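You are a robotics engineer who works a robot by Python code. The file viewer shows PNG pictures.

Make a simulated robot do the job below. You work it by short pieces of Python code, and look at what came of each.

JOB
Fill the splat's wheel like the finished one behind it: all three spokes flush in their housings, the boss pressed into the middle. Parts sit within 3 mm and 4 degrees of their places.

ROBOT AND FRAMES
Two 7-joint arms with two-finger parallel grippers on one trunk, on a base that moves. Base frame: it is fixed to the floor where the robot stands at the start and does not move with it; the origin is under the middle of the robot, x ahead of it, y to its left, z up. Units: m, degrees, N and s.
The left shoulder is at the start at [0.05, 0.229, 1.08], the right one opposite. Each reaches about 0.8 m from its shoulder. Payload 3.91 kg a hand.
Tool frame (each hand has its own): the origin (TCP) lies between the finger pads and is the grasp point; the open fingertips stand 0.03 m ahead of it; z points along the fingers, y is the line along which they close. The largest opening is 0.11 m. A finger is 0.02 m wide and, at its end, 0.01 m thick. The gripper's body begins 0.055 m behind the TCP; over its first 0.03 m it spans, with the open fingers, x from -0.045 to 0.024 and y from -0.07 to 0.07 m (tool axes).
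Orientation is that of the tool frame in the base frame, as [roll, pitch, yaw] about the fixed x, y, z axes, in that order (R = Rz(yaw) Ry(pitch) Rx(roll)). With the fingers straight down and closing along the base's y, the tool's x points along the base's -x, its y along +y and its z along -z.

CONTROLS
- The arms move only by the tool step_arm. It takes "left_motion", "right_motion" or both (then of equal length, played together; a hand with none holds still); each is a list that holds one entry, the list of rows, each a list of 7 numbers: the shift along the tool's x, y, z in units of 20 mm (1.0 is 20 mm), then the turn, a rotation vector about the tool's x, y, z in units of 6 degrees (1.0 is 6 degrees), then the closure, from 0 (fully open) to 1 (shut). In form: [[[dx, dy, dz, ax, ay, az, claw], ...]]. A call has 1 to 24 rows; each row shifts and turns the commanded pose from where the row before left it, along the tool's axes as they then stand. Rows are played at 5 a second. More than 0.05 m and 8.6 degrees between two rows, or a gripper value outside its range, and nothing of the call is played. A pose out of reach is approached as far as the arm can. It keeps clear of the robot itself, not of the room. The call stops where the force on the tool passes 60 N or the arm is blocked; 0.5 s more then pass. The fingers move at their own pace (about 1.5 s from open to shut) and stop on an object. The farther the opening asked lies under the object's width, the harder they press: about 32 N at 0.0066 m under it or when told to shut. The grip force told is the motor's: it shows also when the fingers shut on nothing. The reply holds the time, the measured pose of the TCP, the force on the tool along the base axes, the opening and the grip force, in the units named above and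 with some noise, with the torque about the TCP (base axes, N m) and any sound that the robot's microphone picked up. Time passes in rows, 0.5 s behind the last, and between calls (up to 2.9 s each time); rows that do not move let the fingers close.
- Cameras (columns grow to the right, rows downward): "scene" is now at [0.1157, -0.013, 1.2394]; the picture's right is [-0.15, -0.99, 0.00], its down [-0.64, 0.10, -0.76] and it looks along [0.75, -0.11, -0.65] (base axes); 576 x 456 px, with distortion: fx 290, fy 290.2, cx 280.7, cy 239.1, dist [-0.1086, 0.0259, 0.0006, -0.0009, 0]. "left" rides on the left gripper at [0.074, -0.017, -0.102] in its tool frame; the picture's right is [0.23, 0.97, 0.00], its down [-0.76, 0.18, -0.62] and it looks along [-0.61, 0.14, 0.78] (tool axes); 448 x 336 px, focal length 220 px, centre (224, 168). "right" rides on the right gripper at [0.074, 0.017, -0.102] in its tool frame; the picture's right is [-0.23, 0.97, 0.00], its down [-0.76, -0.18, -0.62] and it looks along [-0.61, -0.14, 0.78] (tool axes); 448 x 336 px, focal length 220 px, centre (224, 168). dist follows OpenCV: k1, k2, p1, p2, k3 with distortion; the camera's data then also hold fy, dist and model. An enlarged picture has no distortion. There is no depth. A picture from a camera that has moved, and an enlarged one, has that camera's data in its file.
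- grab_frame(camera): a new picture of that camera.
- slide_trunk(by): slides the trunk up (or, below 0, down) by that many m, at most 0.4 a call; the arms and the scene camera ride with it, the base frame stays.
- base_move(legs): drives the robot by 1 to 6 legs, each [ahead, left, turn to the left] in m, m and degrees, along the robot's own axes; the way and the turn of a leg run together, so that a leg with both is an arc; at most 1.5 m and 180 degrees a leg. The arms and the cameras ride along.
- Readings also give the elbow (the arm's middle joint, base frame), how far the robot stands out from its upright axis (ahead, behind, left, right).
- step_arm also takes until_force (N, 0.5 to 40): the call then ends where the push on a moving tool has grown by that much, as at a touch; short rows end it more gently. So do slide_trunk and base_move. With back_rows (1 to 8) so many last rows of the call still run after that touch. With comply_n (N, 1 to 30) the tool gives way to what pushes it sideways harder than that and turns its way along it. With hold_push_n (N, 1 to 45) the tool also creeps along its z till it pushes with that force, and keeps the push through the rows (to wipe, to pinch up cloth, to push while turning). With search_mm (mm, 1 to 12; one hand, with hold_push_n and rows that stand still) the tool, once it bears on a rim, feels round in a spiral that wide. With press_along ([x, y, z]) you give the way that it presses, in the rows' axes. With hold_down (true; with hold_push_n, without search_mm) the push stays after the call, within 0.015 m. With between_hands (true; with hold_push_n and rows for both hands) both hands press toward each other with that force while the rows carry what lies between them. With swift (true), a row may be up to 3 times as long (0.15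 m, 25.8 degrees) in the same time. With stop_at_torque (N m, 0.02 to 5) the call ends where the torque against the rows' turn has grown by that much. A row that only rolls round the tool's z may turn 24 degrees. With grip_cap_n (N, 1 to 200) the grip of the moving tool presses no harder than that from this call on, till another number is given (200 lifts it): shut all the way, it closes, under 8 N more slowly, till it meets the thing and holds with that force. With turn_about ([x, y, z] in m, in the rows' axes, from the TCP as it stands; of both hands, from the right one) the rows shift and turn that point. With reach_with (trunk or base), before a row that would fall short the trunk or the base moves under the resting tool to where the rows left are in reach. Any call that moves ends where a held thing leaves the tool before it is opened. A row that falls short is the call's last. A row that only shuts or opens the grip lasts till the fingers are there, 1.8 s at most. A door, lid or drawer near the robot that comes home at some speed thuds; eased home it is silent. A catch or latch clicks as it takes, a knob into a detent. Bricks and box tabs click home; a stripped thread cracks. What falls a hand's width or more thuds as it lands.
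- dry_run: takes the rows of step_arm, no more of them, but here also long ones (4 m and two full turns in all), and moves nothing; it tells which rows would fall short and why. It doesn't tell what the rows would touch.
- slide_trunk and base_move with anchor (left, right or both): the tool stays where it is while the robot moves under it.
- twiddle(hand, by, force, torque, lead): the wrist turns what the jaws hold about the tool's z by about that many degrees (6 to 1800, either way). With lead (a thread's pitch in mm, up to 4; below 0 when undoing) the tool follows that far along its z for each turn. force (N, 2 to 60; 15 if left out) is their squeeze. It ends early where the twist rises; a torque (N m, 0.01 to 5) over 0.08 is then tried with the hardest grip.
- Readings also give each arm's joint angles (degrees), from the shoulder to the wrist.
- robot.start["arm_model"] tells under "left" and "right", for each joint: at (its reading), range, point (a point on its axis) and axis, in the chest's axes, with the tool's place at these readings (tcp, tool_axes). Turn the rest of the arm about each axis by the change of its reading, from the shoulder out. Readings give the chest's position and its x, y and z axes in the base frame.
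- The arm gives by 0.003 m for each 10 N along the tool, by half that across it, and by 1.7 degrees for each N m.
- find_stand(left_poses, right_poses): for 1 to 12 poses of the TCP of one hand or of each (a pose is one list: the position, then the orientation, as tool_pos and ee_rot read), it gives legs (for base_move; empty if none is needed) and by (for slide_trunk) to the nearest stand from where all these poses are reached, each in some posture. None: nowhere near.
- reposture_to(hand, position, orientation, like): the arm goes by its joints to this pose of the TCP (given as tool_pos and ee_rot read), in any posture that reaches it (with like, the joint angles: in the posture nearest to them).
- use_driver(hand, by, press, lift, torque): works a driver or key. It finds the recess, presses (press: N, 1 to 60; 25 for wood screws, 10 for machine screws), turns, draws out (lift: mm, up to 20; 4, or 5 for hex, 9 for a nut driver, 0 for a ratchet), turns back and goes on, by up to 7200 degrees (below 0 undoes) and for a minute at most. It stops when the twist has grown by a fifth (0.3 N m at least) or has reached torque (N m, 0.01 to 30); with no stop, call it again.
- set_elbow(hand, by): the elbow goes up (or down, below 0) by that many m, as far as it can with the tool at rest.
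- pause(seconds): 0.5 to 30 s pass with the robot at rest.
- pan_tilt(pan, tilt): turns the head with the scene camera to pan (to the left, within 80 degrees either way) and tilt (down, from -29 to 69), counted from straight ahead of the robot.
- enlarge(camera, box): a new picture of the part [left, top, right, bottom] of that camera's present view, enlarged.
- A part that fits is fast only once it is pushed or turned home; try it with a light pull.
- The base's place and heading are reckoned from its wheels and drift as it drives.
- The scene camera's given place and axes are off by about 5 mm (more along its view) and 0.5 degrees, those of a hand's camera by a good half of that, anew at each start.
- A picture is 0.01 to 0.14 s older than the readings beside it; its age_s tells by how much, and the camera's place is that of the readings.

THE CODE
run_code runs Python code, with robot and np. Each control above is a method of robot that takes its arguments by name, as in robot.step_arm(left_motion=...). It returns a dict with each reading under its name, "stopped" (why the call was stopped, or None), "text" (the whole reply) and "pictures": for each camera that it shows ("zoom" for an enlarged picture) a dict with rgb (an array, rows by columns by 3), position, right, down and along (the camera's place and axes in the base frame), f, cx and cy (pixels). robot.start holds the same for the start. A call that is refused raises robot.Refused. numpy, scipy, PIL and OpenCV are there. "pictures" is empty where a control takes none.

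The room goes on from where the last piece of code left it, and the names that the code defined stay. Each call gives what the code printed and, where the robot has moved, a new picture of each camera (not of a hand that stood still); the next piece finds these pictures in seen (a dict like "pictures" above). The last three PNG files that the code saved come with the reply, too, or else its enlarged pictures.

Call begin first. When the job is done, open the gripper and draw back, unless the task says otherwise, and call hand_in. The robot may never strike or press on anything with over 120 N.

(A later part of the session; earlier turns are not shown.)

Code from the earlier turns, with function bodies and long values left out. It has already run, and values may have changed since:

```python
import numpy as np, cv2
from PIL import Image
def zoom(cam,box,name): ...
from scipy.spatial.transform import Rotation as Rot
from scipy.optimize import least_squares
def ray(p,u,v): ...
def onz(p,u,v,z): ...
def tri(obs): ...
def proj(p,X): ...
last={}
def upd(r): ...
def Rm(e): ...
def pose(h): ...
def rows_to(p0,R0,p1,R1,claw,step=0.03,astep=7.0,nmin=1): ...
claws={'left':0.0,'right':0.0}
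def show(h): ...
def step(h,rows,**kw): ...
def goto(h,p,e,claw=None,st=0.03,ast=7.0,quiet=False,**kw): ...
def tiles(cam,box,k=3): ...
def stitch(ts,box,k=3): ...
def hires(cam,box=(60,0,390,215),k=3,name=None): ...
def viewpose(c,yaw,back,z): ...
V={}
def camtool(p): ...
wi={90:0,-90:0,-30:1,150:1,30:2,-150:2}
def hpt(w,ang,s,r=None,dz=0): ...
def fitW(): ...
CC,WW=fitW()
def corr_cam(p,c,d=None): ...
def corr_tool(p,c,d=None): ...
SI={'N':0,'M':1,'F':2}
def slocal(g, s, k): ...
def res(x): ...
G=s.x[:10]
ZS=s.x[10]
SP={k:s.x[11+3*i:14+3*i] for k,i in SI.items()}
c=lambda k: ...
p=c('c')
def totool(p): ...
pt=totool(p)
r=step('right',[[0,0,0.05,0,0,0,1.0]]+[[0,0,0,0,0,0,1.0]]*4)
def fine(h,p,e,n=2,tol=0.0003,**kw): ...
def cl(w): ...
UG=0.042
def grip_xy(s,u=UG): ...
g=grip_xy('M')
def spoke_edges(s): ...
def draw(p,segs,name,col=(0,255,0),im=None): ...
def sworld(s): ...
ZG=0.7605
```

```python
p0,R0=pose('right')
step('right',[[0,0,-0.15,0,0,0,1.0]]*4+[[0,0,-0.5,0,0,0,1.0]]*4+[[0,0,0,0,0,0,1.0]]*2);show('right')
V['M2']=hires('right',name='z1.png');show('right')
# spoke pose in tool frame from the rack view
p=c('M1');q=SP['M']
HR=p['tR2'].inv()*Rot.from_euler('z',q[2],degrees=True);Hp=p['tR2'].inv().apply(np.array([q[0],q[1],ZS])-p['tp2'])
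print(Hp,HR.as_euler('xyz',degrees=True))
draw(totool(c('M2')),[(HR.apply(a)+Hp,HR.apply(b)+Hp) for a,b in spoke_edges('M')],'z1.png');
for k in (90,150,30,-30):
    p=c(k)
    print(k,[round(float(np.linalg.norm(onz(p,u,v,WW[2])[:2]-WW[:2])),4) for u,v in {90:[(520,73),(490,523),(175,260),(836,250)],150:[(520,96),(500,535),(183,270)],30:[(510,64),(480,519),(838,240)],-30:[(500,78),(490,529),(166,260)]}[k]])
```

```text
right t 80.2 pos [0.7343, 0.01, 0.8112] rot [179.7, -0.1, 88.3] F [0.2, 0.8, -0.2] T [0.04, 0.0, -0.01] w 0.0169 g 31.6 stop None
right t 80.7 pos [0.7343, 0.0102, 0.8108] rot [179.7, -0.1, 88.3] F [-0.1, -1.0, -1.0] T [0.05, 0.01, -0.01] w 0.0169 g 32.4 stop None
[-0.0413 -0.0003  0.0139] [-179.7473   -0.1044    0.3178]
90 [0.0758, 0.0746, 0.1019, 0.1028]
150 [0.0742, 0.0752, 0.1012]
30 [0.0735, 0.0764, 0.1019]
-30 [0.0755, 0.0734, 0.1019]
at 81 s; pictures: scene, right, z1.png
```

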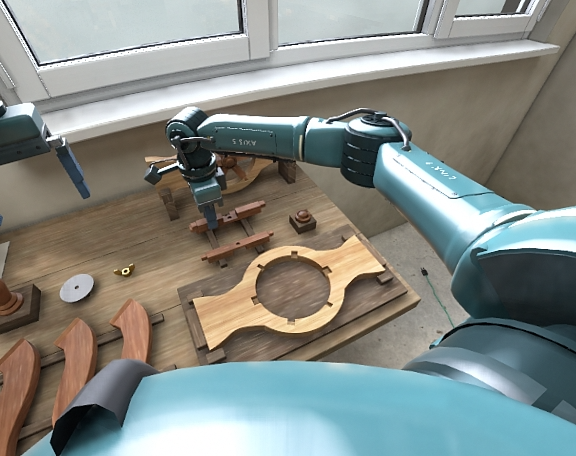

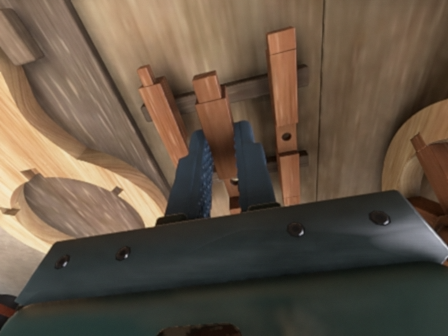

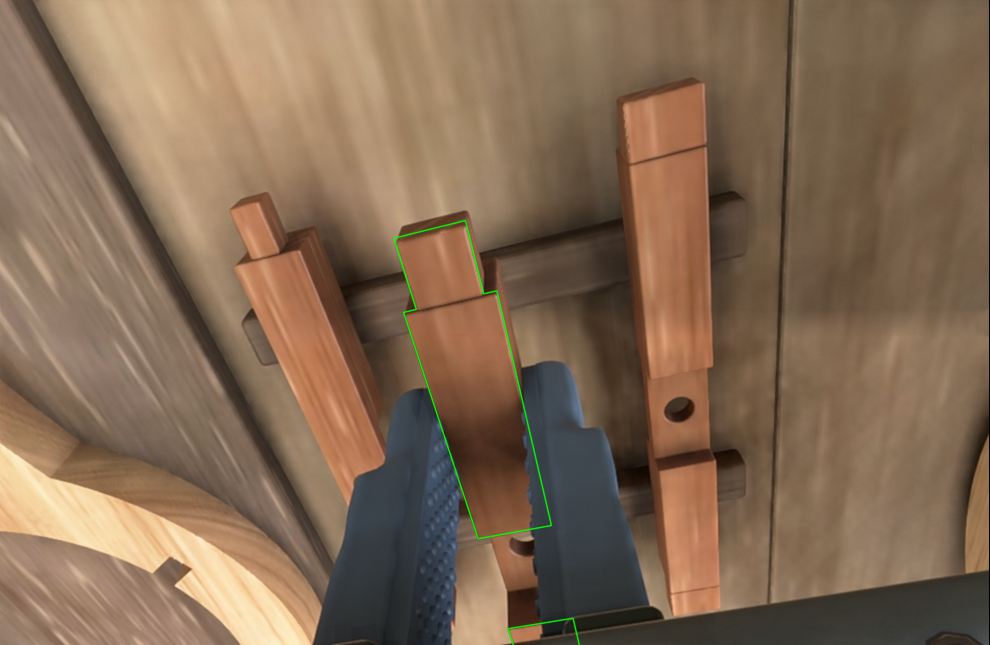

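```python
RI,RO=0.075,0.102
def wheel_edges(w,outer=True):
    E=[]
    for ang in wi:
        hw=w[5+wi[ang]]/2;ri=np.sqrt(RI**2-hw**2)
        E+=[(hpt(w,ang,1,ri),hpt(w,ang,1)),(hpt(w,ang,1),hpt(w,ang,-1)),(hpt(w,ang,-1),hpt(w,ang,-1,ri))]
        A=np.radians(np.linspace(ang+9,ang+51,15)+w[3]);P=w[:3]+RI*np.c_[np.cos(A),np.sin(A),0*A]
        E+=[(P[i],P[i+1]) for i in range(len(P)-1)]
    if outer:
        for a0 in (-55,125):
            A=np.radians(np.linspace(a0,a0+110,38)+w[3]);P=w[:3]+RO*np.c_[np.cos(A),np.sin(A),0*A]
            E+=[(P[i],P[i+1]) for i in range(len(P)-1)]
    return E
def samples(E,ds=0.0012,trim=0.001):
    P=[];T=[]
    for a,b in E:
        L=np.linalg.norm(b-a);t=(b-a)/L;tr=trim if L>0.006 else ds/2
        for s in np.arange(tr,L-tr+1e-9,ds): P.append(a+t*s);T.append(t)
    return np.array(P),np.array(T)
def edgefit(p,E,mask=None,ranges=(14,6,3),prior=(0.003,0.003,0.003,1,1,1),cen=None,thr=4.0,verbose=True):
    P0,T0=samples(E);cen=P0.mean(0) if cen is None else np.array(cen)
    im=cv2.GaussianBlur(p['rgb'].astype('f4'),(0,0),1.0);H,W=im.shape[:2]
    x=np.zeros(6);pr=np.r_[prior[:3],np.radians(prior[3:])]
    tf=lambda x,P:Rot.from_rotvec(x[3:]).apply(P-cen)+cen+x[:3]
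    for rg in ranges:
        q=proj(p,tf(x,P0));t=proj(p,tf(x,P0+T0*1e-4))-q;t/=np.linalg.norm(t,axis=1)[:,None];n=np.c_[-t[:,1],t[:,0]]
        ok=(q[:,0]>rg+3)&(q[:,0]<W-rg-4)&(q[:,1]>rg+3)&(q[:,1]<H-rg-4)
        if mask is not None:
            qi=np.clip(q.round().astype(int),0,[W-1,H-1]);ok&=mask[qi[:,1],qi[:,0]]==0
        s=np.arange(-rg,rg+0.01,0.25);prof=0
        for dt in(-2,-1,0,1,2):
            Q=q[:,None]+n[:,None]*s[None,:,None]+t[:,None]*dt
            prof=prof+cv2.remap(im,Q[...,0].astype('f4'),Q[...,1].astype('f4'),cv2.INTER_CUBIC,borderMode=cv2.BORDER_REPLICATE)/5
        gr=np.linalg.norm(np.gradient(prof,0.25,axis=1),axis=2)
        from scipy.ndimage import gaussian_filter1d
        gr=gaussian_filter1d(gr,2,axis=1)
        k=(gr*np.exp(-0.5*(s/rg)**2)).argmax(1);ok&=(gr.max(1)>thr)&(k>1)&(k<len(s)-2)
        tgt=q+n*s[k][:,None]
        f=lambda x:np.r_[((proj(p,tf(x,P0[ok]))-tgt[ok])*n[ok]).sum(1)/1.5,x/pr]
        sol=least_squares(f,x,x_scale=pr,loss='cauchy',f_scale=0.7);x=sol.x
    r=f(x)[:-6]*1.5
    if verbose: print('edgefit n',ok.sum(),'med',np.median(abs(r)).round(2),'shift mm',x[:3]*1e3,'rot',np.degrees(x[3:]))
    return x,[(tf(x,a[None])[0],tf(x,b[None])[0]) for a,b in E]
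# refine wheel sizes on earlier views
def gmask(p,th=8):
    rgb=cv2.GaussianBlur(p['rgb'].astype('f4'),(0,0),2);m=((rgb[...,2]-rgb[...,0]>3)|(rgb.sum(2)<60)).astype('u1')
    H,W=m.shape;cv2.fillPoly(m,[np.array([[400,H],[W,560],[W,H]])],1)
    return cv2.dilate(m,np.ones((2*th+1,2*th+1),'u1'))
for k in (90,150,30,-30,'c'):
    x,E=edgefit(c(k),wheel_edges(WW),gmask(V[k]),cen=WW[:3])
draw(c('c'),E,'z2.png')
def tool_for(yaw,z,dxy=(0,0)):
    Rs=Rot.from_euler('z',yaw,degrees=True);R=Rs*HR.inv()
    return np.array([WW[0]+dxy[0],WW[1]+dxy[1],z])-R.apply(Hp),R
goto('right',[0.58,-0.06,0.82],[180,0,88])
P,R=tool_for(-30+WW[3],0.805);goto('right',P,R)
P,R=tool_for(-30+WW[3],0.775);goto('right',P,R,st=0.01);fine('right',P,R);print(P,R.as_euler('xyz',degrees=True))
V['M3']=hires('right')
im=draw(totool(c('M3')),[(HR.apply(a)+Hp,HR.apply(b)+Hp) for a,b in spoke_edges('M')],None)
draw(c('M3'),wheel_edges(WW),'z1.png',(0,0,255),im);
```

```text
edgefit n 635 med 0.23 shift mm [0.3572 0.9193 0.6555] rot [-0.0532 -0.0912  0.0052]
edgefit n 619 med 0.24 shift mm [ 0.3862 -0.7513 -1.1997] rot [-0.0227 -0.144   0.0337]
edgefit n 583 med 0.24 shift mm [-1.2919 -0.6196  0.2309] rot [-0.0666  0.0306  0.0296]
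edgefit n 584 med 0.24 shift mm [ 0.5319 -0.1044 -0.6039] rot [-0.0681  0.1446  0.0253]
edgefit n 558 med 0.02 shift mm [0.2774 0.8697 0.3671] rot [ 0.0214 -0.0725  0.061 ]
right t 82.4 pos [0.5825, -0.0597, 0.8218] rot [-179.9, 0.1, 87.7] F [0.5, 1.4, -1.1] T [0.02, 0.03, 0.03] w 0.0169 g 31.8 stop None
right t 86.5 pos [0.5651, -0.1089, 0.8164] rot [-179.9, -0.3, -31.5] F [0.1, -0.2, -0.2] T [0.02, 0.04, -0.01] w 0.0169 g 32.3 stop None
right t 87.7 pos [0.5685, -0.106, 0.7902] rot [179.6, 0.3, -31.4] F [-0.1, -0.2, -0.1] T [-0.02, -0.04, 0.03] w 0.0169 g 32.3 stop None
right t 89.0 pos [0.5668, -0.1073, 0.7901] rot [-180.0, -0.3, -31.9] F [0.0, -0.1, 0.6] T [0.0, -0.03, 0.01] w 0.0169 g 31.7 stop None
[ 0.5675 -0.1075  0.7889] [179.7467  -0.103  -31.5507]
at 90 s; pictures: scene, right, z2.png, z1.png
```

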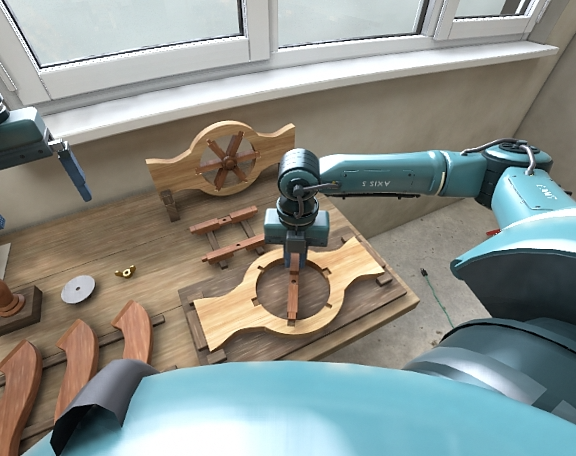

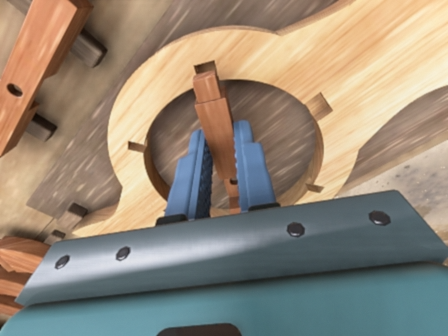

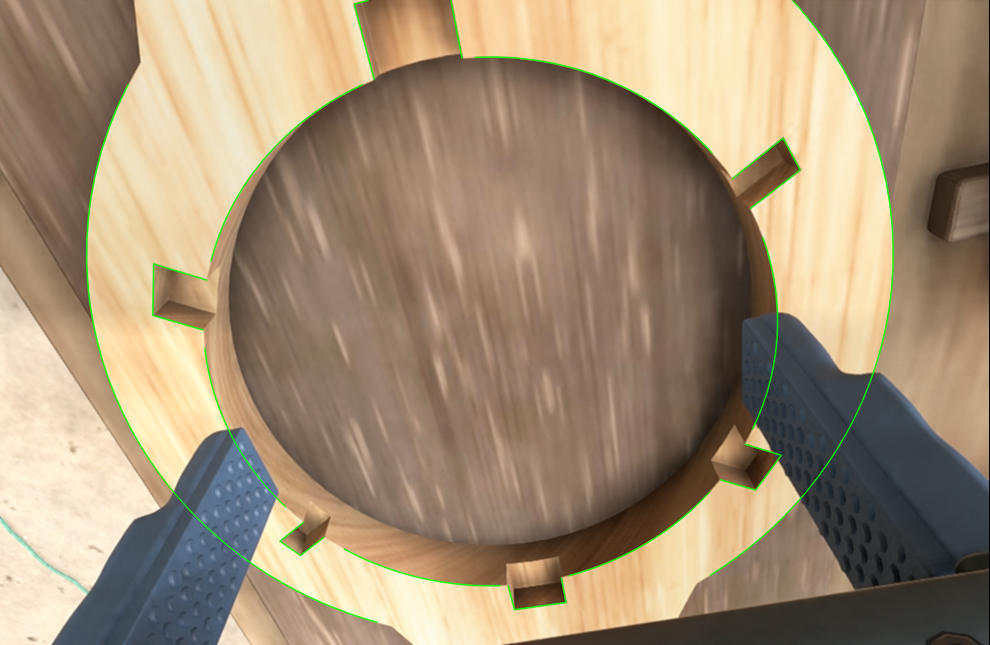

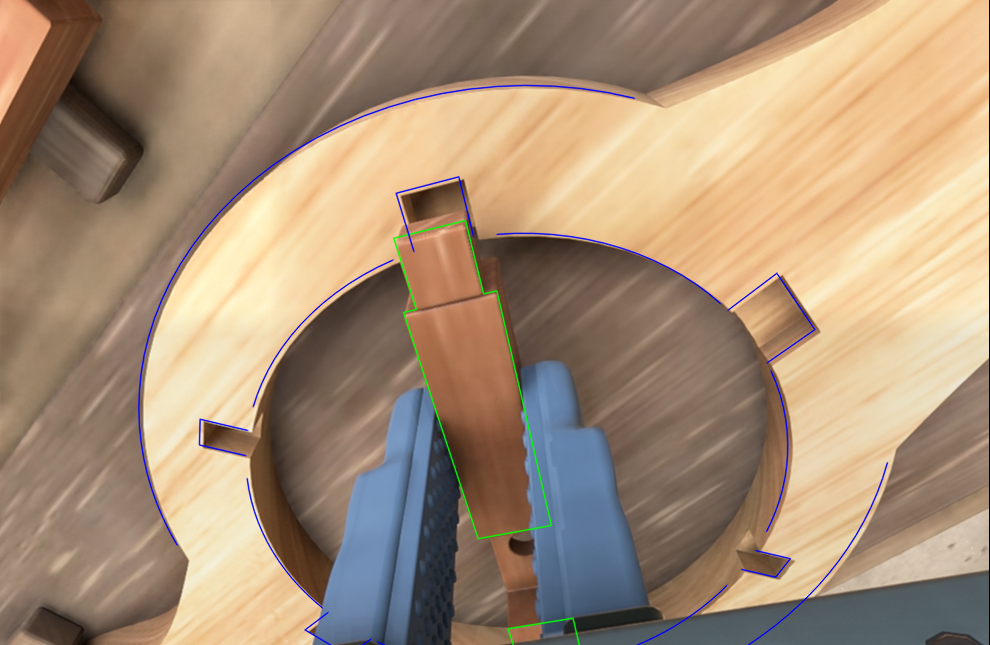

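```python
def held_edges(s): return [(HR.apply(a)+Hp,HR.apply(b)+Hp) for a,b in spoke_edges(s)]
def fit_held(k,s,name=None,prior=(0.001,0.0005,0.0003,0.2,0.15,0.5)):
    p=totool(c(k));m=gmask(p,4)
    E=held_edges(s)[:8]
    Ls,W=G[1],G[3];tw=G[4+SI[s]]
    E.append((HR.apply([Ls,tw/2,0])+Hp,HR.apply([Ls,-tw/2,0])+Hp))
    cen=HR.apply([0.05,0,0])+Hp
    x,E2=edgefit(p,E,m,ranges=(4,3,2),prior=prior,cen=cen,thr=2.0)
    if name:
        im=draw(p,E2,None);Image.fromarray(cv2.resize(im[170:645,300:700],None,fx=2,fy=2,interpolation=cv2.INTER_CUBIC)).save(name)
    return Rot.from_rotvec(x[3:])*HR,Rot.from_rotvec(x[3:]).apply(Hp-cen)+cen+x[:3]
for k in('M1','M2','M3'):
    a,b=fit_held(k,'M','z2.png');print(b*1e3,a.as_euler('xyz',degrees=True))
def spoke_mask(p,s,m):
    pt=totool(p);W=G[3]
    for (u0,u1,w,h) in[(-G[1],G[1],W,0.021),(-G[0],G[0],G[4+SI[s]],0.012)]:
        P=np.array([[u,v,z] for u in(u0,u1) for v in(-w/2-0.001,w/2+0.001) for z in(0,-h)])
        q=proj(pt,HR.apply(P)+Hp);cv2.fillConvexPoly(m,cv2.convexHull(q.astype('i4')),1)
    return m
placed=[]
def align(k,s,ang,name='z1.png',new=True):
    if new: V[k]=hires('right')
    p=c(k);m=spoke_mask(p,s,gmask(p))
    for a in placed:
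        for e in (a,a+180):
            aa=np.radians(e+WW[3]);P=np.array([[u,v,0] for u in(0,0.09) for v in(-0.012,0.012)])
            q=proj(p,Rot.from_euler('z',aa).apply(P)+WW[:3]);cv2.fillConvexPoly(m,cv2.convexHull(q.astype('i4')),1)
    x,E=edgefit(p,wheel_edges(WW),m,cen=WW[:3],ranges=(9,5,3),prior=(0.002,0.002,0.002,0.2,0.2,0.5))
    Rw=Rot.from_rotvec(x[3:])*Rot.from_euler('z',ang+WW[3],degrees=True);pw=WW[:3]+x[:3]
    Rs=p['tR2']*HR;ps=p['tR2'].apply(Hp)+p['tp2']
    Rrel=Rw.inv()*Rs;prel=Rw.inv().apply(ps-pw)
    print('rel centre mm',prel*1e3,'rot',Rrel.as_euler('xyz',degrees=True),'| + end',(Rrel.apply([G[0],0,0])+prel-[G[0],0,0])*1e3,'- end',(Rrel.apply([-G[0],0,0])+prel+[G[0],0,0])*1e3)
    im=draw(totool(p),held_edges(s),None);draw(p,E,name,(0,0,255),im)
    return prel,Rrel
rel=align('M3','M',-30,new=False)
```

```text
edgefit n 88 med 0.22 shift mm [-0.2322 -0.0742 -0.007 ] rot [-0.0077 -0.5113  0.0223]
[-41.5709  -0.4418  13.3981] [-179.7579   -0.6157    0.3402]
edgefit n 88 med 0.28 shift mm [-0.1822 -0.0547 -0.0853] rot [-0.0033 -0.3749  0.0104]
[-41.5221  -0.4119  13.4388] [-179.7527   -0.4793    0.3283]
edgefit n 88 med 0.19 shift mm [-0.588  -0.1698  0.0641] rot [-0.0063 -0.014  -0.0872]
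[-41.9299  -0.4418  13.9032] [-179.7537   -0.1184    0.2306]
edgefit n 436 med 0.22 shift mm [-1.0841 -0.528   0.5861] rot [-0.0711  0.0271  0.087 ]
rel centre mm [ 1.3175 -1.3281 30.604 ] rot [ 0.3537 -0.398  -0.3475] | + end [ 1.3139 -1.849  31.2007] - end [ 1.3212 -0.8072 30.0073]
at 90 s; pictures: z2.png, z1.png
```

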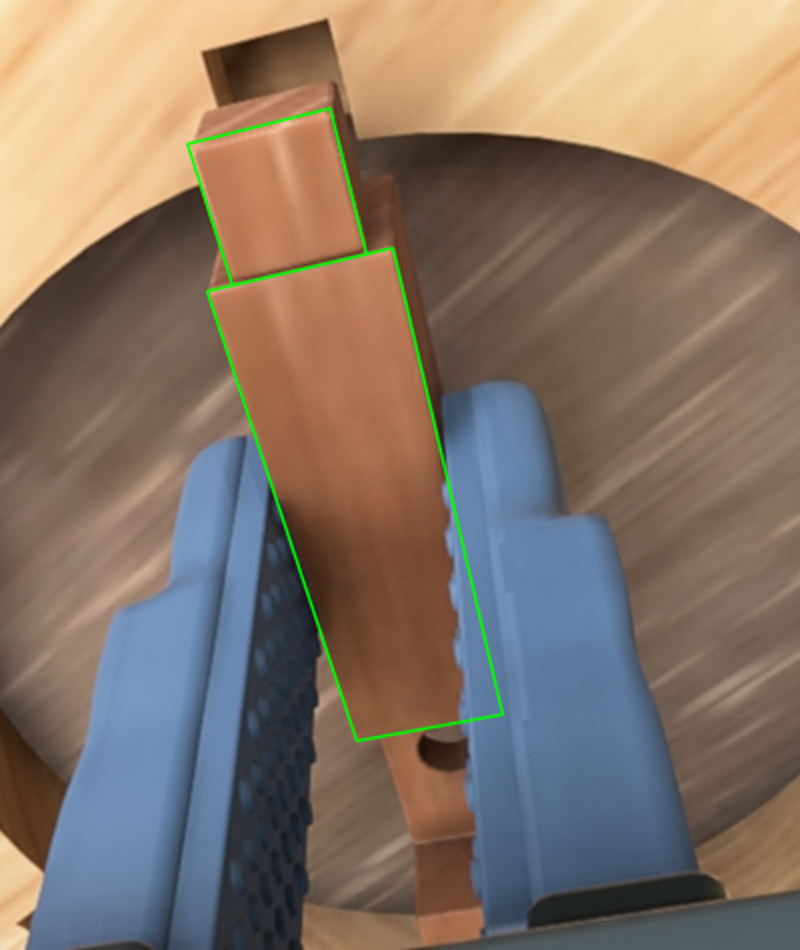

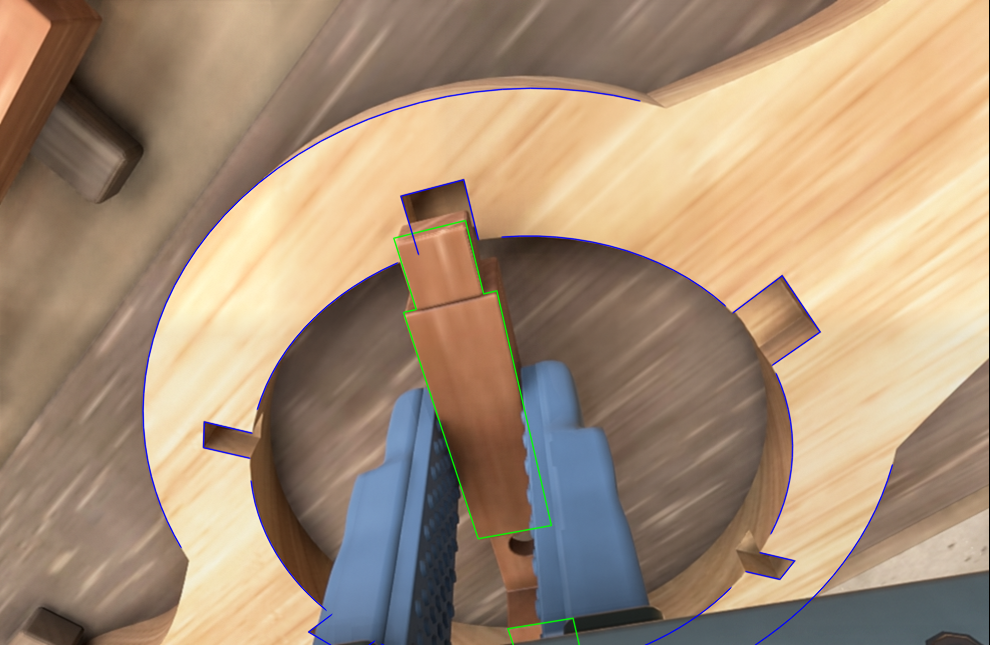

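```python
Hp=np.array([-0.0417,-0.00044,0.0137]);HR=Rm([-179.76,-0.2,0.28])
pt=totool(c('M3'))
for u,v in[(468,212),(496,258)]:
    o,d=ray(pt,u,v);o=HR.inv().apply(o-Hp);d=HR.inv().apply(d);L=G[0] if u==468 else G[1];print(o+d*(L-o[0])/d[0])
def correct(rel,h,gain=1.0,rot=(0.7,0.7,1.0),hold=2,**kw):
    prel,Rrel=rel
    # wanted change of the spoke in the housing frame -> tool increment
    dR=Rot.from_rotvec(-Rrel.as_rotvec()*np.array(rot)*gain)
    dp=np.array([-prel[0]*gain,-prel[1]*gain,h-prel[2]])
    Rt=Rrel*HR.inv();ptool=prel-Rt.apply(Hp)
    R1=dR*Rt;p1=prel+dp-R1.apply(Hp)
    rows=rows_to(ptool,Rt,p1,R1,claws['right'],0.003,1,2)+[[0,0,0,0,0,0,claws['right']]]*hold
    step('right',rows,**kw);show('right')
rel=align('M3','M',-30,new=False)
correct(rel,0.025)
rel=align('M4','M',-30)
correct(rel,0.024)
rel=align('M5','M',-30)
zoom('scene',[245,245,341,335],'z2.png');
```

```text
[ 0.0859 -0.0067 -0.0058]
[ 0.073  -0.009  -0.0182]
edgefit n 437 med 0.22 shift mm [-1.0839 -0.5261  0.5859] rot [-0.072   0.0296  0.09  ]
rel centre mm [ 0.9578 -1.2391 30.7524] rot [ 0.3427 -0.3041 -0.3125] | + end [ 0.9553 -1.7076 31.2083] - end [ 0.9603 -0.7706 30.2965]
right t 90.6 pos [0.5665, -0.1069, 0.7828] rot [179.9, 0.2, -31.9] F [0.7, 0.3, -0.5] T [-0.04, 0.01, -0.02] w 0.0169 g 31.7 stop None
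edgefit n 422 med 0.01 shift mm [-1.0195  0.4988  0.2719] rot [-0.0598  0.0817  0.1208]
rel centre mm [-0.1681 -0.4612 24.277 ] rot [ 0.2858  0.2116 -0.3323] | + end [-0.1701 -0.9593 23.9598] - end [-0.1661  0.0369 24.5942]
right t 92.0 pos [0.5667, -0.1068, 0.7821] rot [179.5, 0.1, -31.3] F [0.3, 0.4, -1.4] T [-0.02, -0.03, 0.0] w 0.0169 g 31.7 stop None
edgefit n 423 med 0.02 shift mm [0.6654 0.9854 0.4741] rot [-0.1149  0.0093 -0.1089]
rel centre mm [ 0.5881  0.1925 24.3013] rot [-0.22    0.1351  0.2016] | + end [ 0.5874  0.4947 24.0989] - end [ 0.5889 -0.1098 24.5038]
at 93 s; pictures: scene, right, z1.png, z2.png
```

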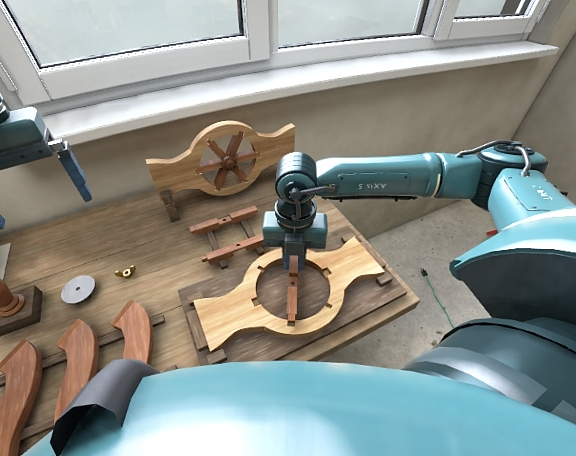

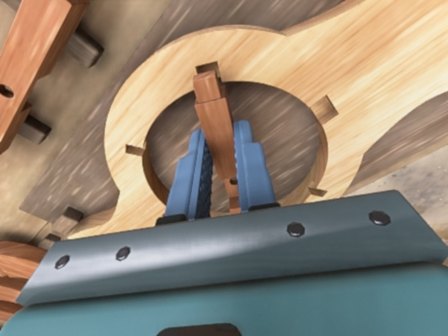

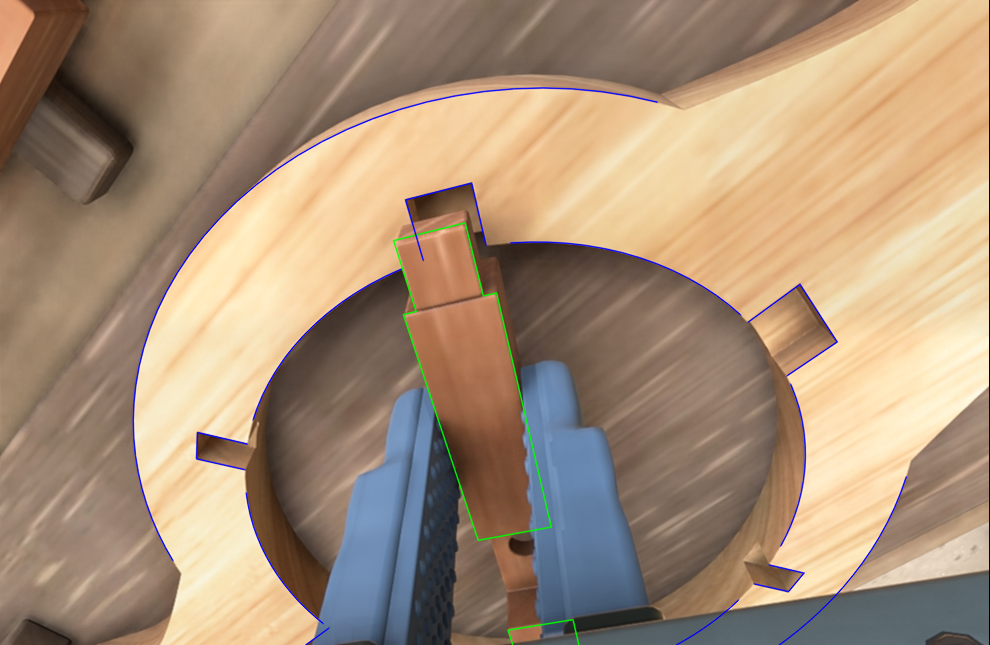

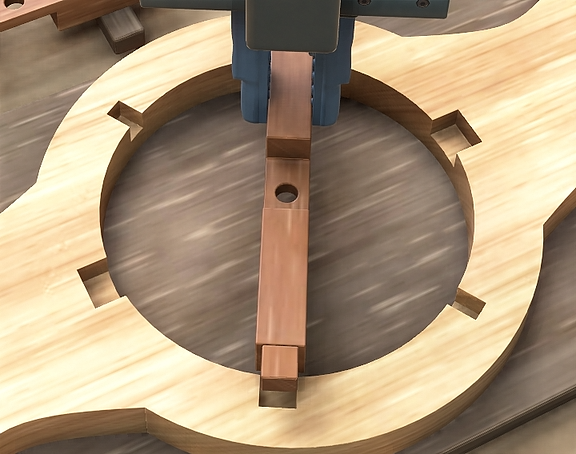

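```python
correct(rel,0.0135,gain=0.5,until_force=3)
rel=align('M6','M',-30)
zoom('scene',[245,245,341,335],'z2.png');
```

```text
right t 93.8 pos [0.568, -0.1051, 0.7785] rot [179.5, 0.1, -31.3] F [0.7, -0.4, -0.3] T [-0.04, 0.01, 0.0] w 0.0169 g 32.3 stop stopped in row 4 (right hand): the force on the tool changed by as much as was asked; the commanded pose now lies on the row's line, as far along as the tool got
edgefit n 415 med 0.22 shift mm [-0.227   1.1676  0.109 ] rot [-0.1672  0.0231  0.1634]
rel centre mm [ 0.5519 -0.0357 20.4405] rot [-0.2352  0.1465  0.2229] | + end [ 0.5509  0.2984 20.2209] - end [ 0.5528 -0.3698 20.6602]
at 94 s; pictures: scene, right, z1.png, z2.png
```

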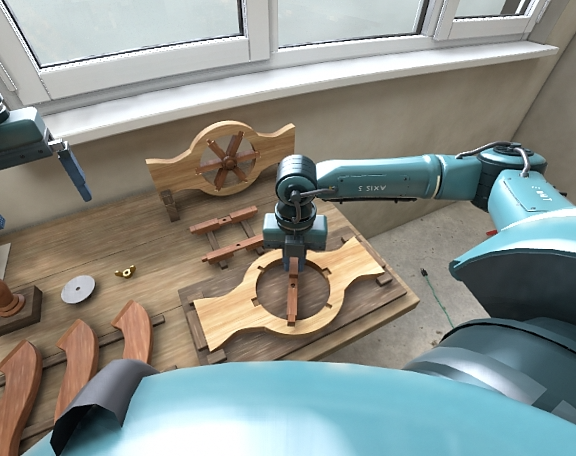

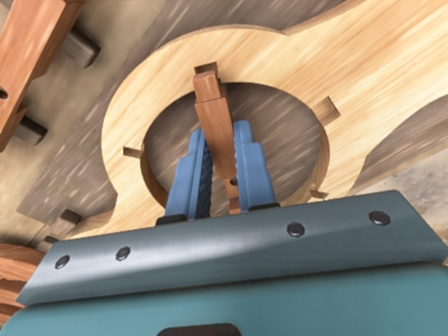

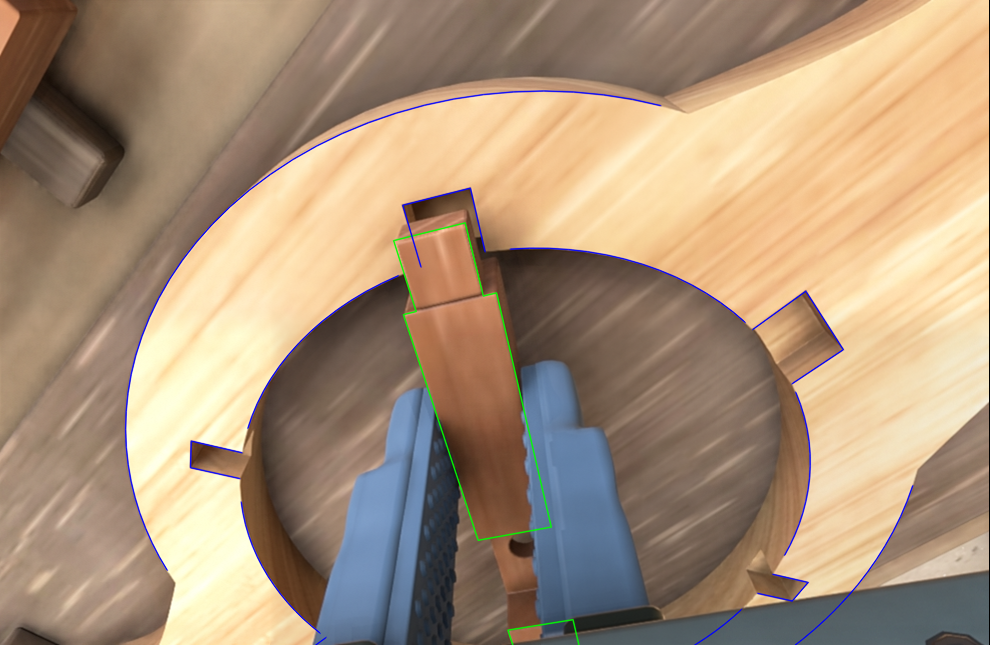

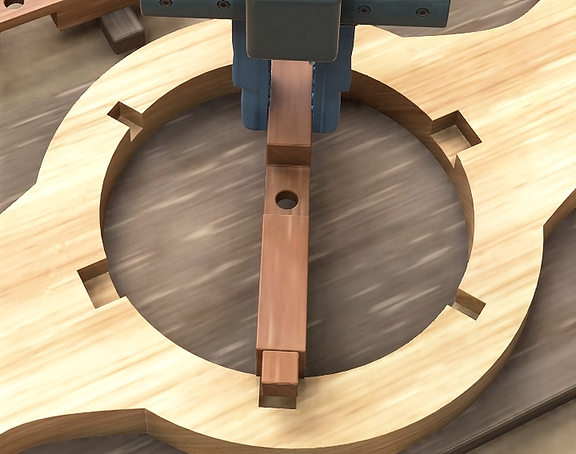

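```python
def nudge(dx=0,dy=0,dz=0,rx=0,ry=0,rz=0,hold=3,n=1,h='right',**kw):
    r=step(h,[[dx/20/n,dy/20/n,dz/20/n,rx/6/n,ry/6/n,rz/6/n,claws[h]]]*n+[[0,0,0,0,0,0,claws[h]]]*hold,**kw)
    R=pose(h)[1].inv();F=R.apply(last[h+'_ft_force']);T=R.apply(last[h+'_ft_torque'])
    print('pos',last[h+'_tool_pos'],last[h+'_ee_rot'],'Ftool',F.round(1),'Ttool',T.round(2),'w',last[h+'_width'],(last['stopped'] or '')[:40])
    return F,T
nudge(dx=-0.3)
for i in range(4):
    F,T=nudge(dz=0.8)
    if F[2]<-2.5: break
rel=align('M7','M',-30)
zoom('right',[170,50,245,106],'z2.png');
zoom('scene',[245,260,341,336],'z3.png');
```

```text
pos [0.5666, -0.1064, 0.7784] [179.5, 0.1, -31.3] Ftool [-0.  -0.8 -0. ] Ttool [-0.01 -0.03  0.02] w 0.0169 
pos [0.5666, -0.1063, 0.7784] [179.5, 0.1, -31.3] Ftool [ 0.3 -0.1  0.4] Ttool [-0.01 -0.   -0.02] w 0.0169 
pos [0.5681, -0.1063, 0.7777] [179.5, 0.1, -31.3] Ftool [1.2 0.4 0.8] Ttool [-0.01  0.03  0.  ] w 0.0169 
pos [0.5681, -0.1063, 0.7778] [179.5, 0.1, -31.3] Ftool [-0.3  0.2  0.4] Ttool [-0.01  0.01  0.  ] w 0.0169 
pos [0.5679, -0.1077, 0.777] [179.5, 0.1, -31.3] Ftool [-0.2  0.6  1.1] Ttool [-0.01  0.03  0.  ] w 0.0169 
edgefit n 406 med 0.23 shift mm [-0.2899  1.9956  0.1623] rot [-0.1698  0.111   0.0996]
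rel centre mm [ 1.0072  0.0221 18.1851] rot [-0.2235  0.1264  0.1989] | + end [ 1.0065  0.3204 17.9957] - end [ 1.008  -0.2761 18.3745]
at 99 s; pictures: scene, z1.png, z2.png, z3.png
```

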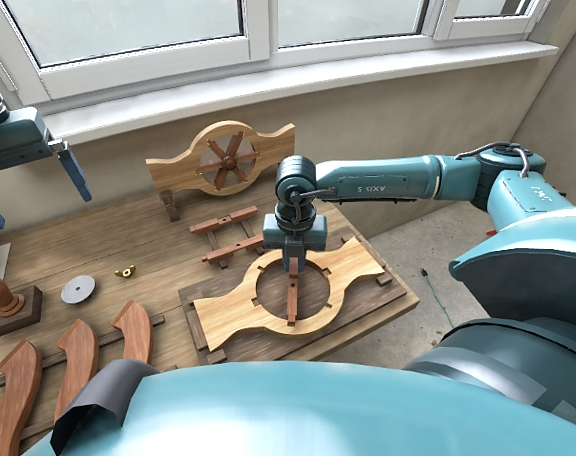

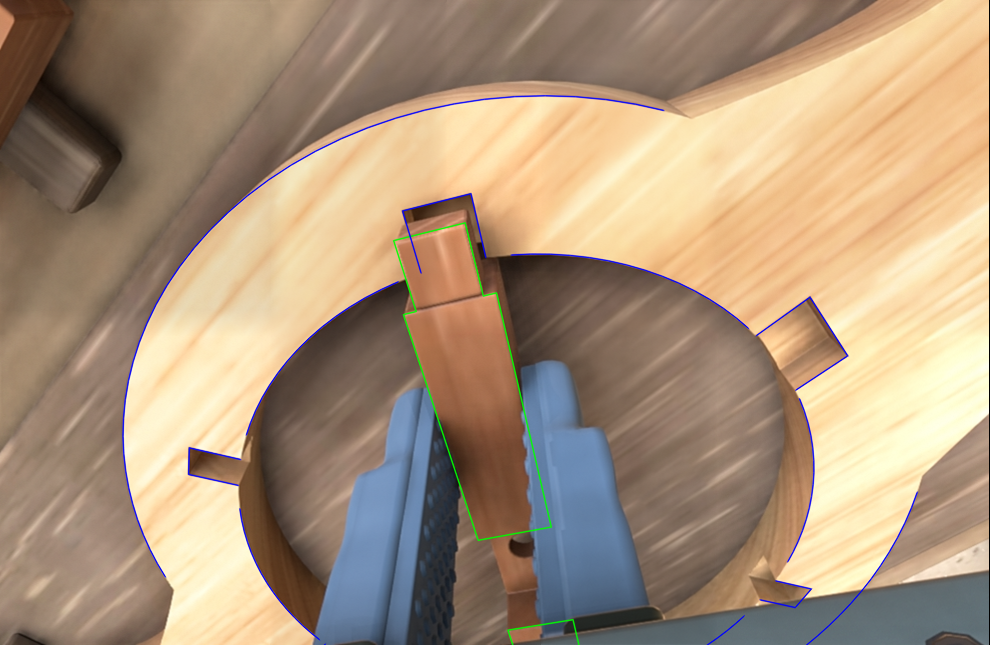

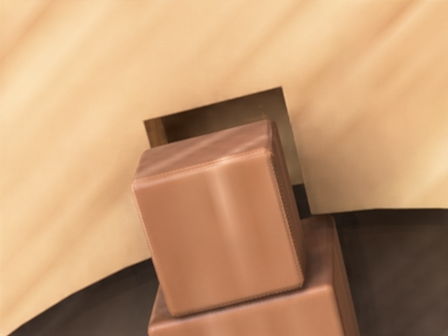

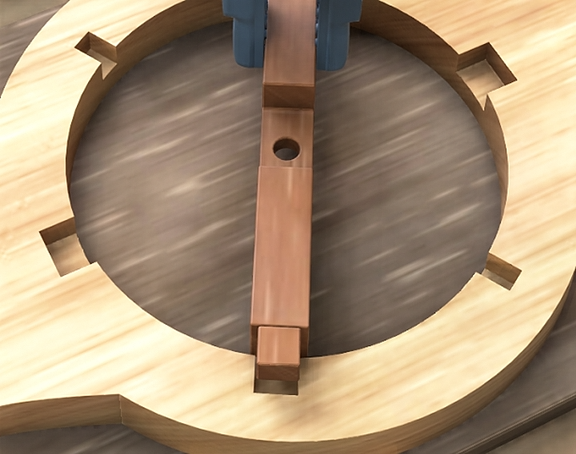

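```python
nudge(dx=-1.0,dy=0.0,rz=0.08)
rel=align('M8','M',-30)
for i in range(3):
    F,T=nudge(dz=1.7,n=2,hold=2)
    if F[2]<-2.5: break
rel=align('M8','M',-30)
zoom('right',[170,50,245,106],'z2.png');
zoom('scene',[245,260,341,336],'z3.png');
```

```text
pos [0.5676, -0.1066, 0.7761] [179.5, 0.1, -31.3] Ftool [ 3.2 -0.5 -0.6] Ttool [ 0.   -0.01  0.04] w 0.0169 
edgefit n 406 med 0.23 shift mm [-1.1513  0.7623  0.0284] rot [-0.1091  0.0103  0.0498]
rel centre mm [ 0.9719  0.1381 17.4995] rot [-0.2181  0.1567  0.186 ] | + end [ 0.9711  0.4169 17.2646] - end [ 0.9727 -0.1407 17.7343]
pos [0.5682, -0.1052, 0.7753] [179.5, 0.1, -31.3] Ftool [ 3.3 -0.2 -0.8] Ttool [-0.04 -0.06 -0.02] w 0.0169 
pos [0.5679, -0.1073, 0.7743] [179.5, 0.1, -31.3] Ftool [ 3.3  0.6 -0.9] Ttool [-0.01 -0.03 -0.02] w 0.0169 
pos [0.5662, -0.1064, 0.7712] [179.5, 0.1, -31.3] Ftool [ 3.2 -0.4 -0.9] Ttool [ 0.01 -0.01 -0.01] w 0.0169 
edgefit n 267 med 0.47 shift mm [-0.8739 -0.292  -0.0488] rot [1.7697 2.167  1.9094]
rel centre mm [-1.3003  0.617  13.3589] rot [-0.659  -2.552  -1.6627] | + end [-1.4217 -1.8727 17.1834] - end [-1.179   3.1067  9.5344]
at 104 s; pictures: scene, right, z1.png, z2.png, z3.png
```

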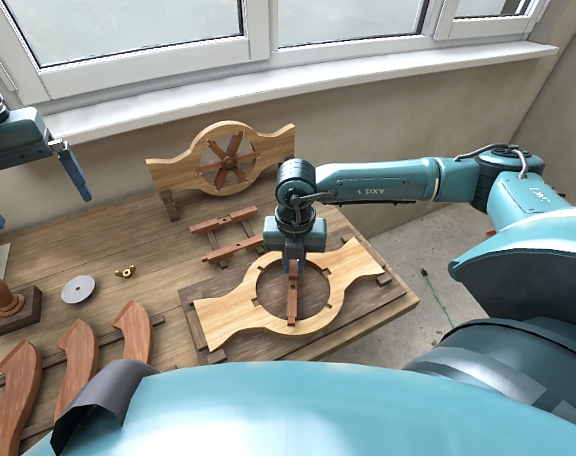

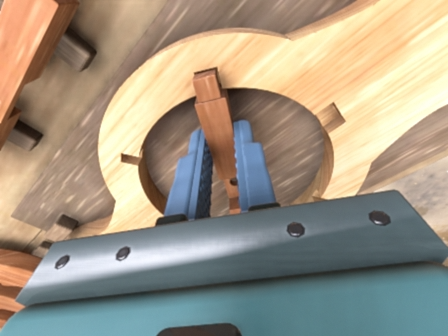

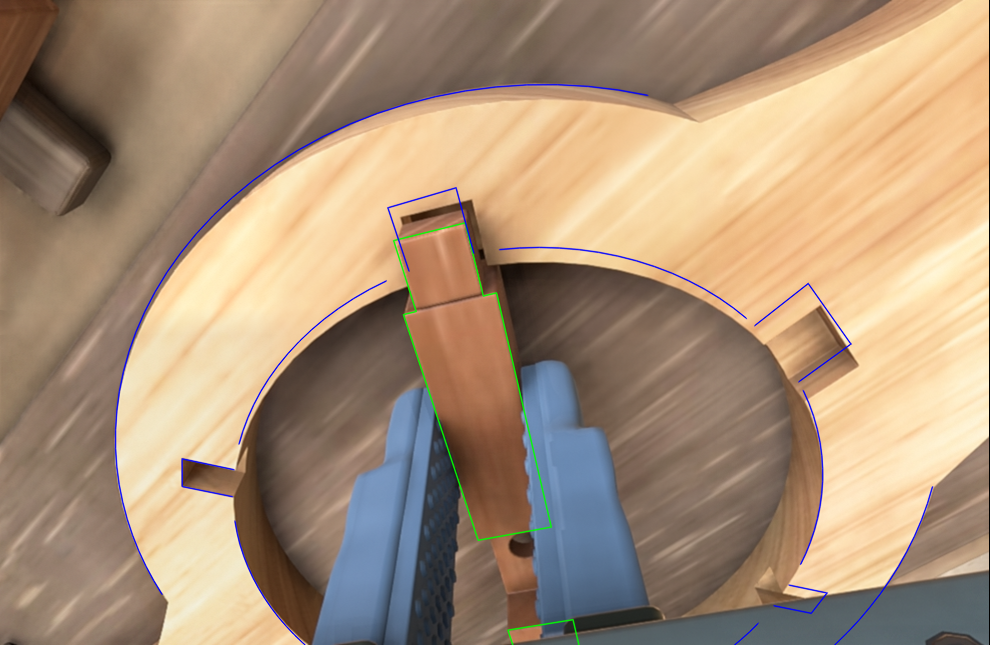

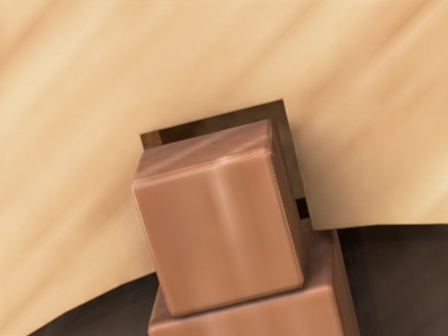

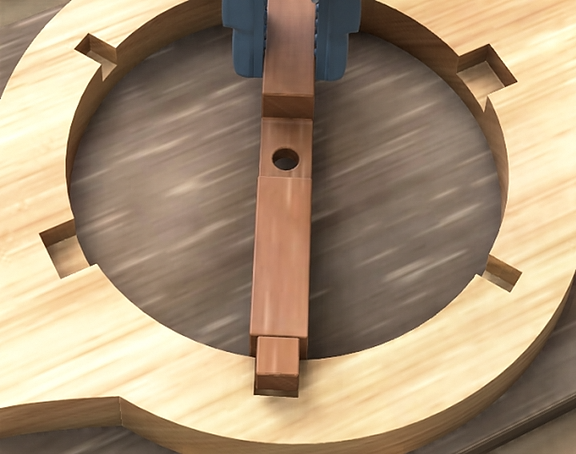

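```python
nudge(dx=0.8)
for i in range(8):
    F,T=nudge(dz=1.2,n=2,hold=3)
    if F[2]<-3.5 or abs(T[1])>0.15: break
V['M9']=hires('right',name='z1.png')
zoom('right',[170,50,245,106],'z2.png');
zoom('scene',[245,260,341,336],'z3.png');
```

```text
pos [0.5663, -0.1064, 0.7709] [179.5, 0.1, -31.3] Ftool [ 0.7 -0.2 -0.5] Ttool [-0.01  0.04  0.02] w 0.0169 
pos [0.5678, -0.1064, 0.7702] [179.5, 0.1, -31.3] Ftool [-0.3  0.5  0.3] Ttool [-0.01  0.04 -0.03] w 0.0169 
pos [0.5685, -0.1055, 0.7688] [179.5, 0.1, -31.3] Ftool [ 2.8 -0.4 -0.6] Ttool [ 0.01 -0.02  0.01] w 0.0169 
pos [0.5674, -0.1063, 0.7677] [179.5, 0.1, -31.3] Ftool [ 0.5 -0.1  1.4] Ttool [-0.02 -0.01  0.01] w 0.0169 
pos [0.5673, -0.106, 0.7654] [179.5, 0.2, -31.4] Ftool [ 0.3 -0.3 -0. ] Ttool [ 0.04 -0.06  0.08] w 0.0169 
pos [0.5677, -0.1061, 0.7642] [179.5, 0.1, -31.3] Ftool [-0.3  0.7  0.2] Ttool [-0.03  0.02  0.02] w 0.0169 
pos [0.5653, -0.1063, 0.7642] [179.5, -0.1, -31.4] Ftool [ 2.2 -0.9  1.2] Ttool [0.04 0.12 0.04] w 0.0169 
pos [0.5686, -0.107, 0.7626] [179.5, 0.0, -31.4] Ftool [ 3.  -0.7 -0.3] Ttool [-0.01  0.01  0.01] w 0.0169 
pos [0.5678, -0.1057, 0.7609] [179.4, 0.0, -31.5] Ftool [ 3.9  1.  -2.2] Ttool [-0.    0.01  0.05] w 0.0169
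at 114 s; pictures: scene, right, z1.png, z2.png, z3.png
```

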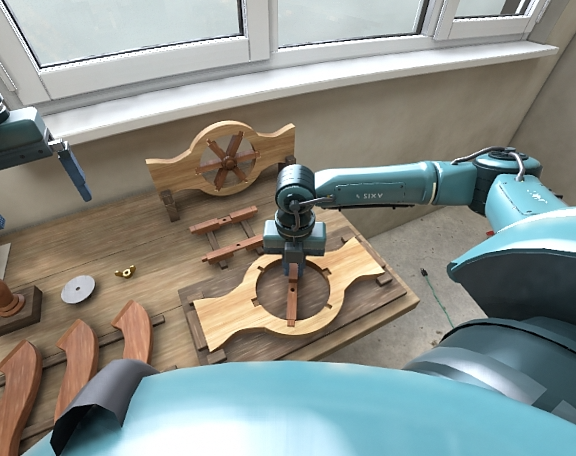

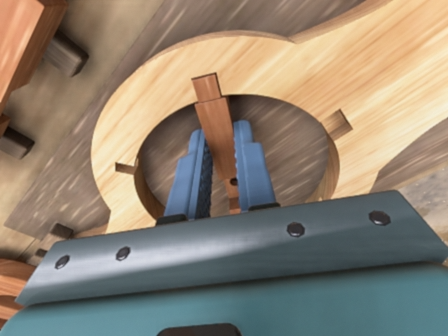

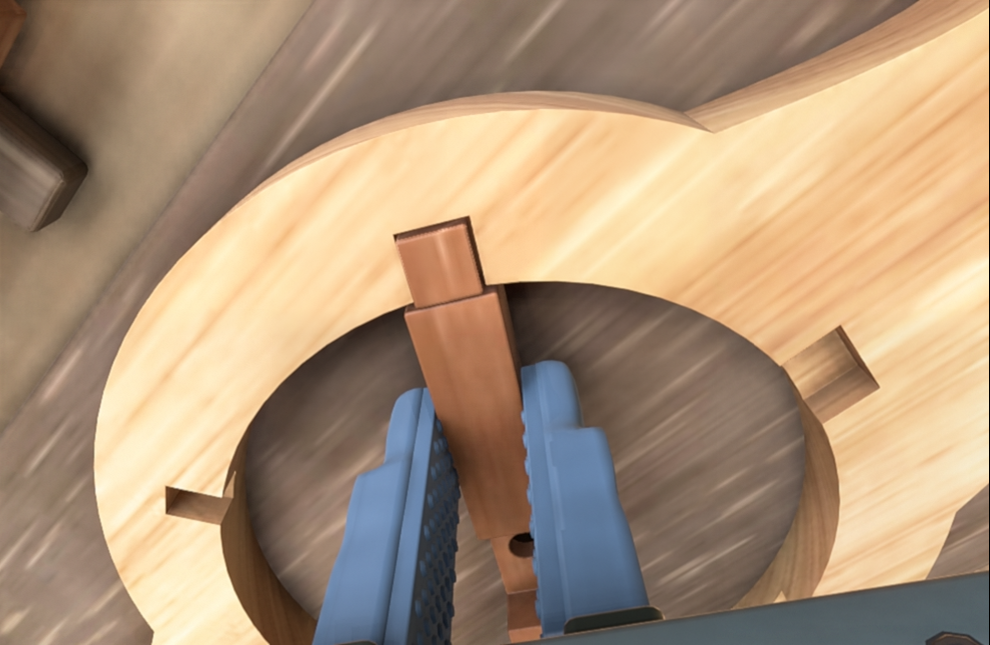

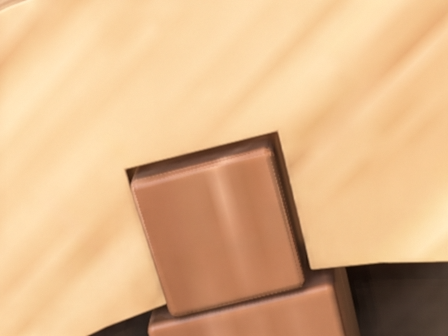

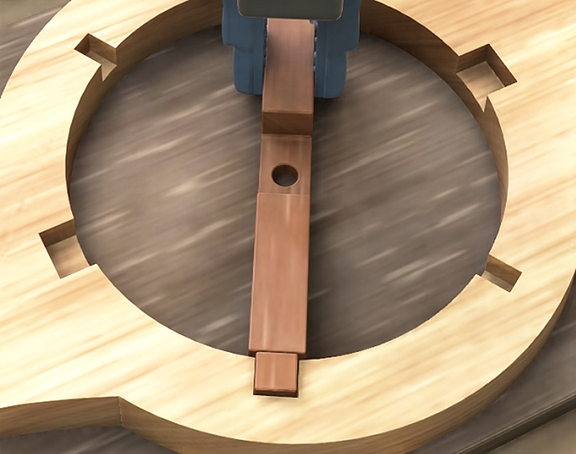

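```python
nudge(dx=0.5)
for i in range(6):
    F,T=nudge(dz=0.9,n=1,hold=3)
    if F[2]<-6 or abs(T[1])>0.3: break
V['M10']=hires('right',name='z1.png')
zoom('right',[170,50,245,106],'z2.png');
zoom('scene',[245,260,341,336],'z3.png');
```

```text
pos [0.5678, -0.1057, 0.7607] [179.4, 0.0, -31.5] Ftool [ 2.7  1.  -0.8] Ttool [-0.03  0.07  0.01] w 0.0169 
pos [0.5675, -0.1065, 0.7598] [179.5, 0.2, -31.5] Ftool [ 0.6  0.7 -0.6] Ttool [0.   0.02 0.07] w 0.0169 
pos [0.5675, -0.1065, 0.7598] [179.5, 0.2, -31.4] Ftool [1.4 0.6 0.6] Ttool [-0.03 -0.01  0.07] w 0.0169 
pos [0.5674, -0.1065, 0.7595] [179.5, -0.1, -31.4] Ftool [-0.9  0.  -2.4] Ttool [-0.01  0.14  0.02] w 0.0169 
pos [0.568, -0.1057, 0.76] [179.5, -0.4, -31.5] Ftool [-1.2  3.4 -7.1] Ttool [-0.02  0.2   0.09] w 0.0169
at 119 s; pictures: scene, z1.png, z2.png, z3.png
```

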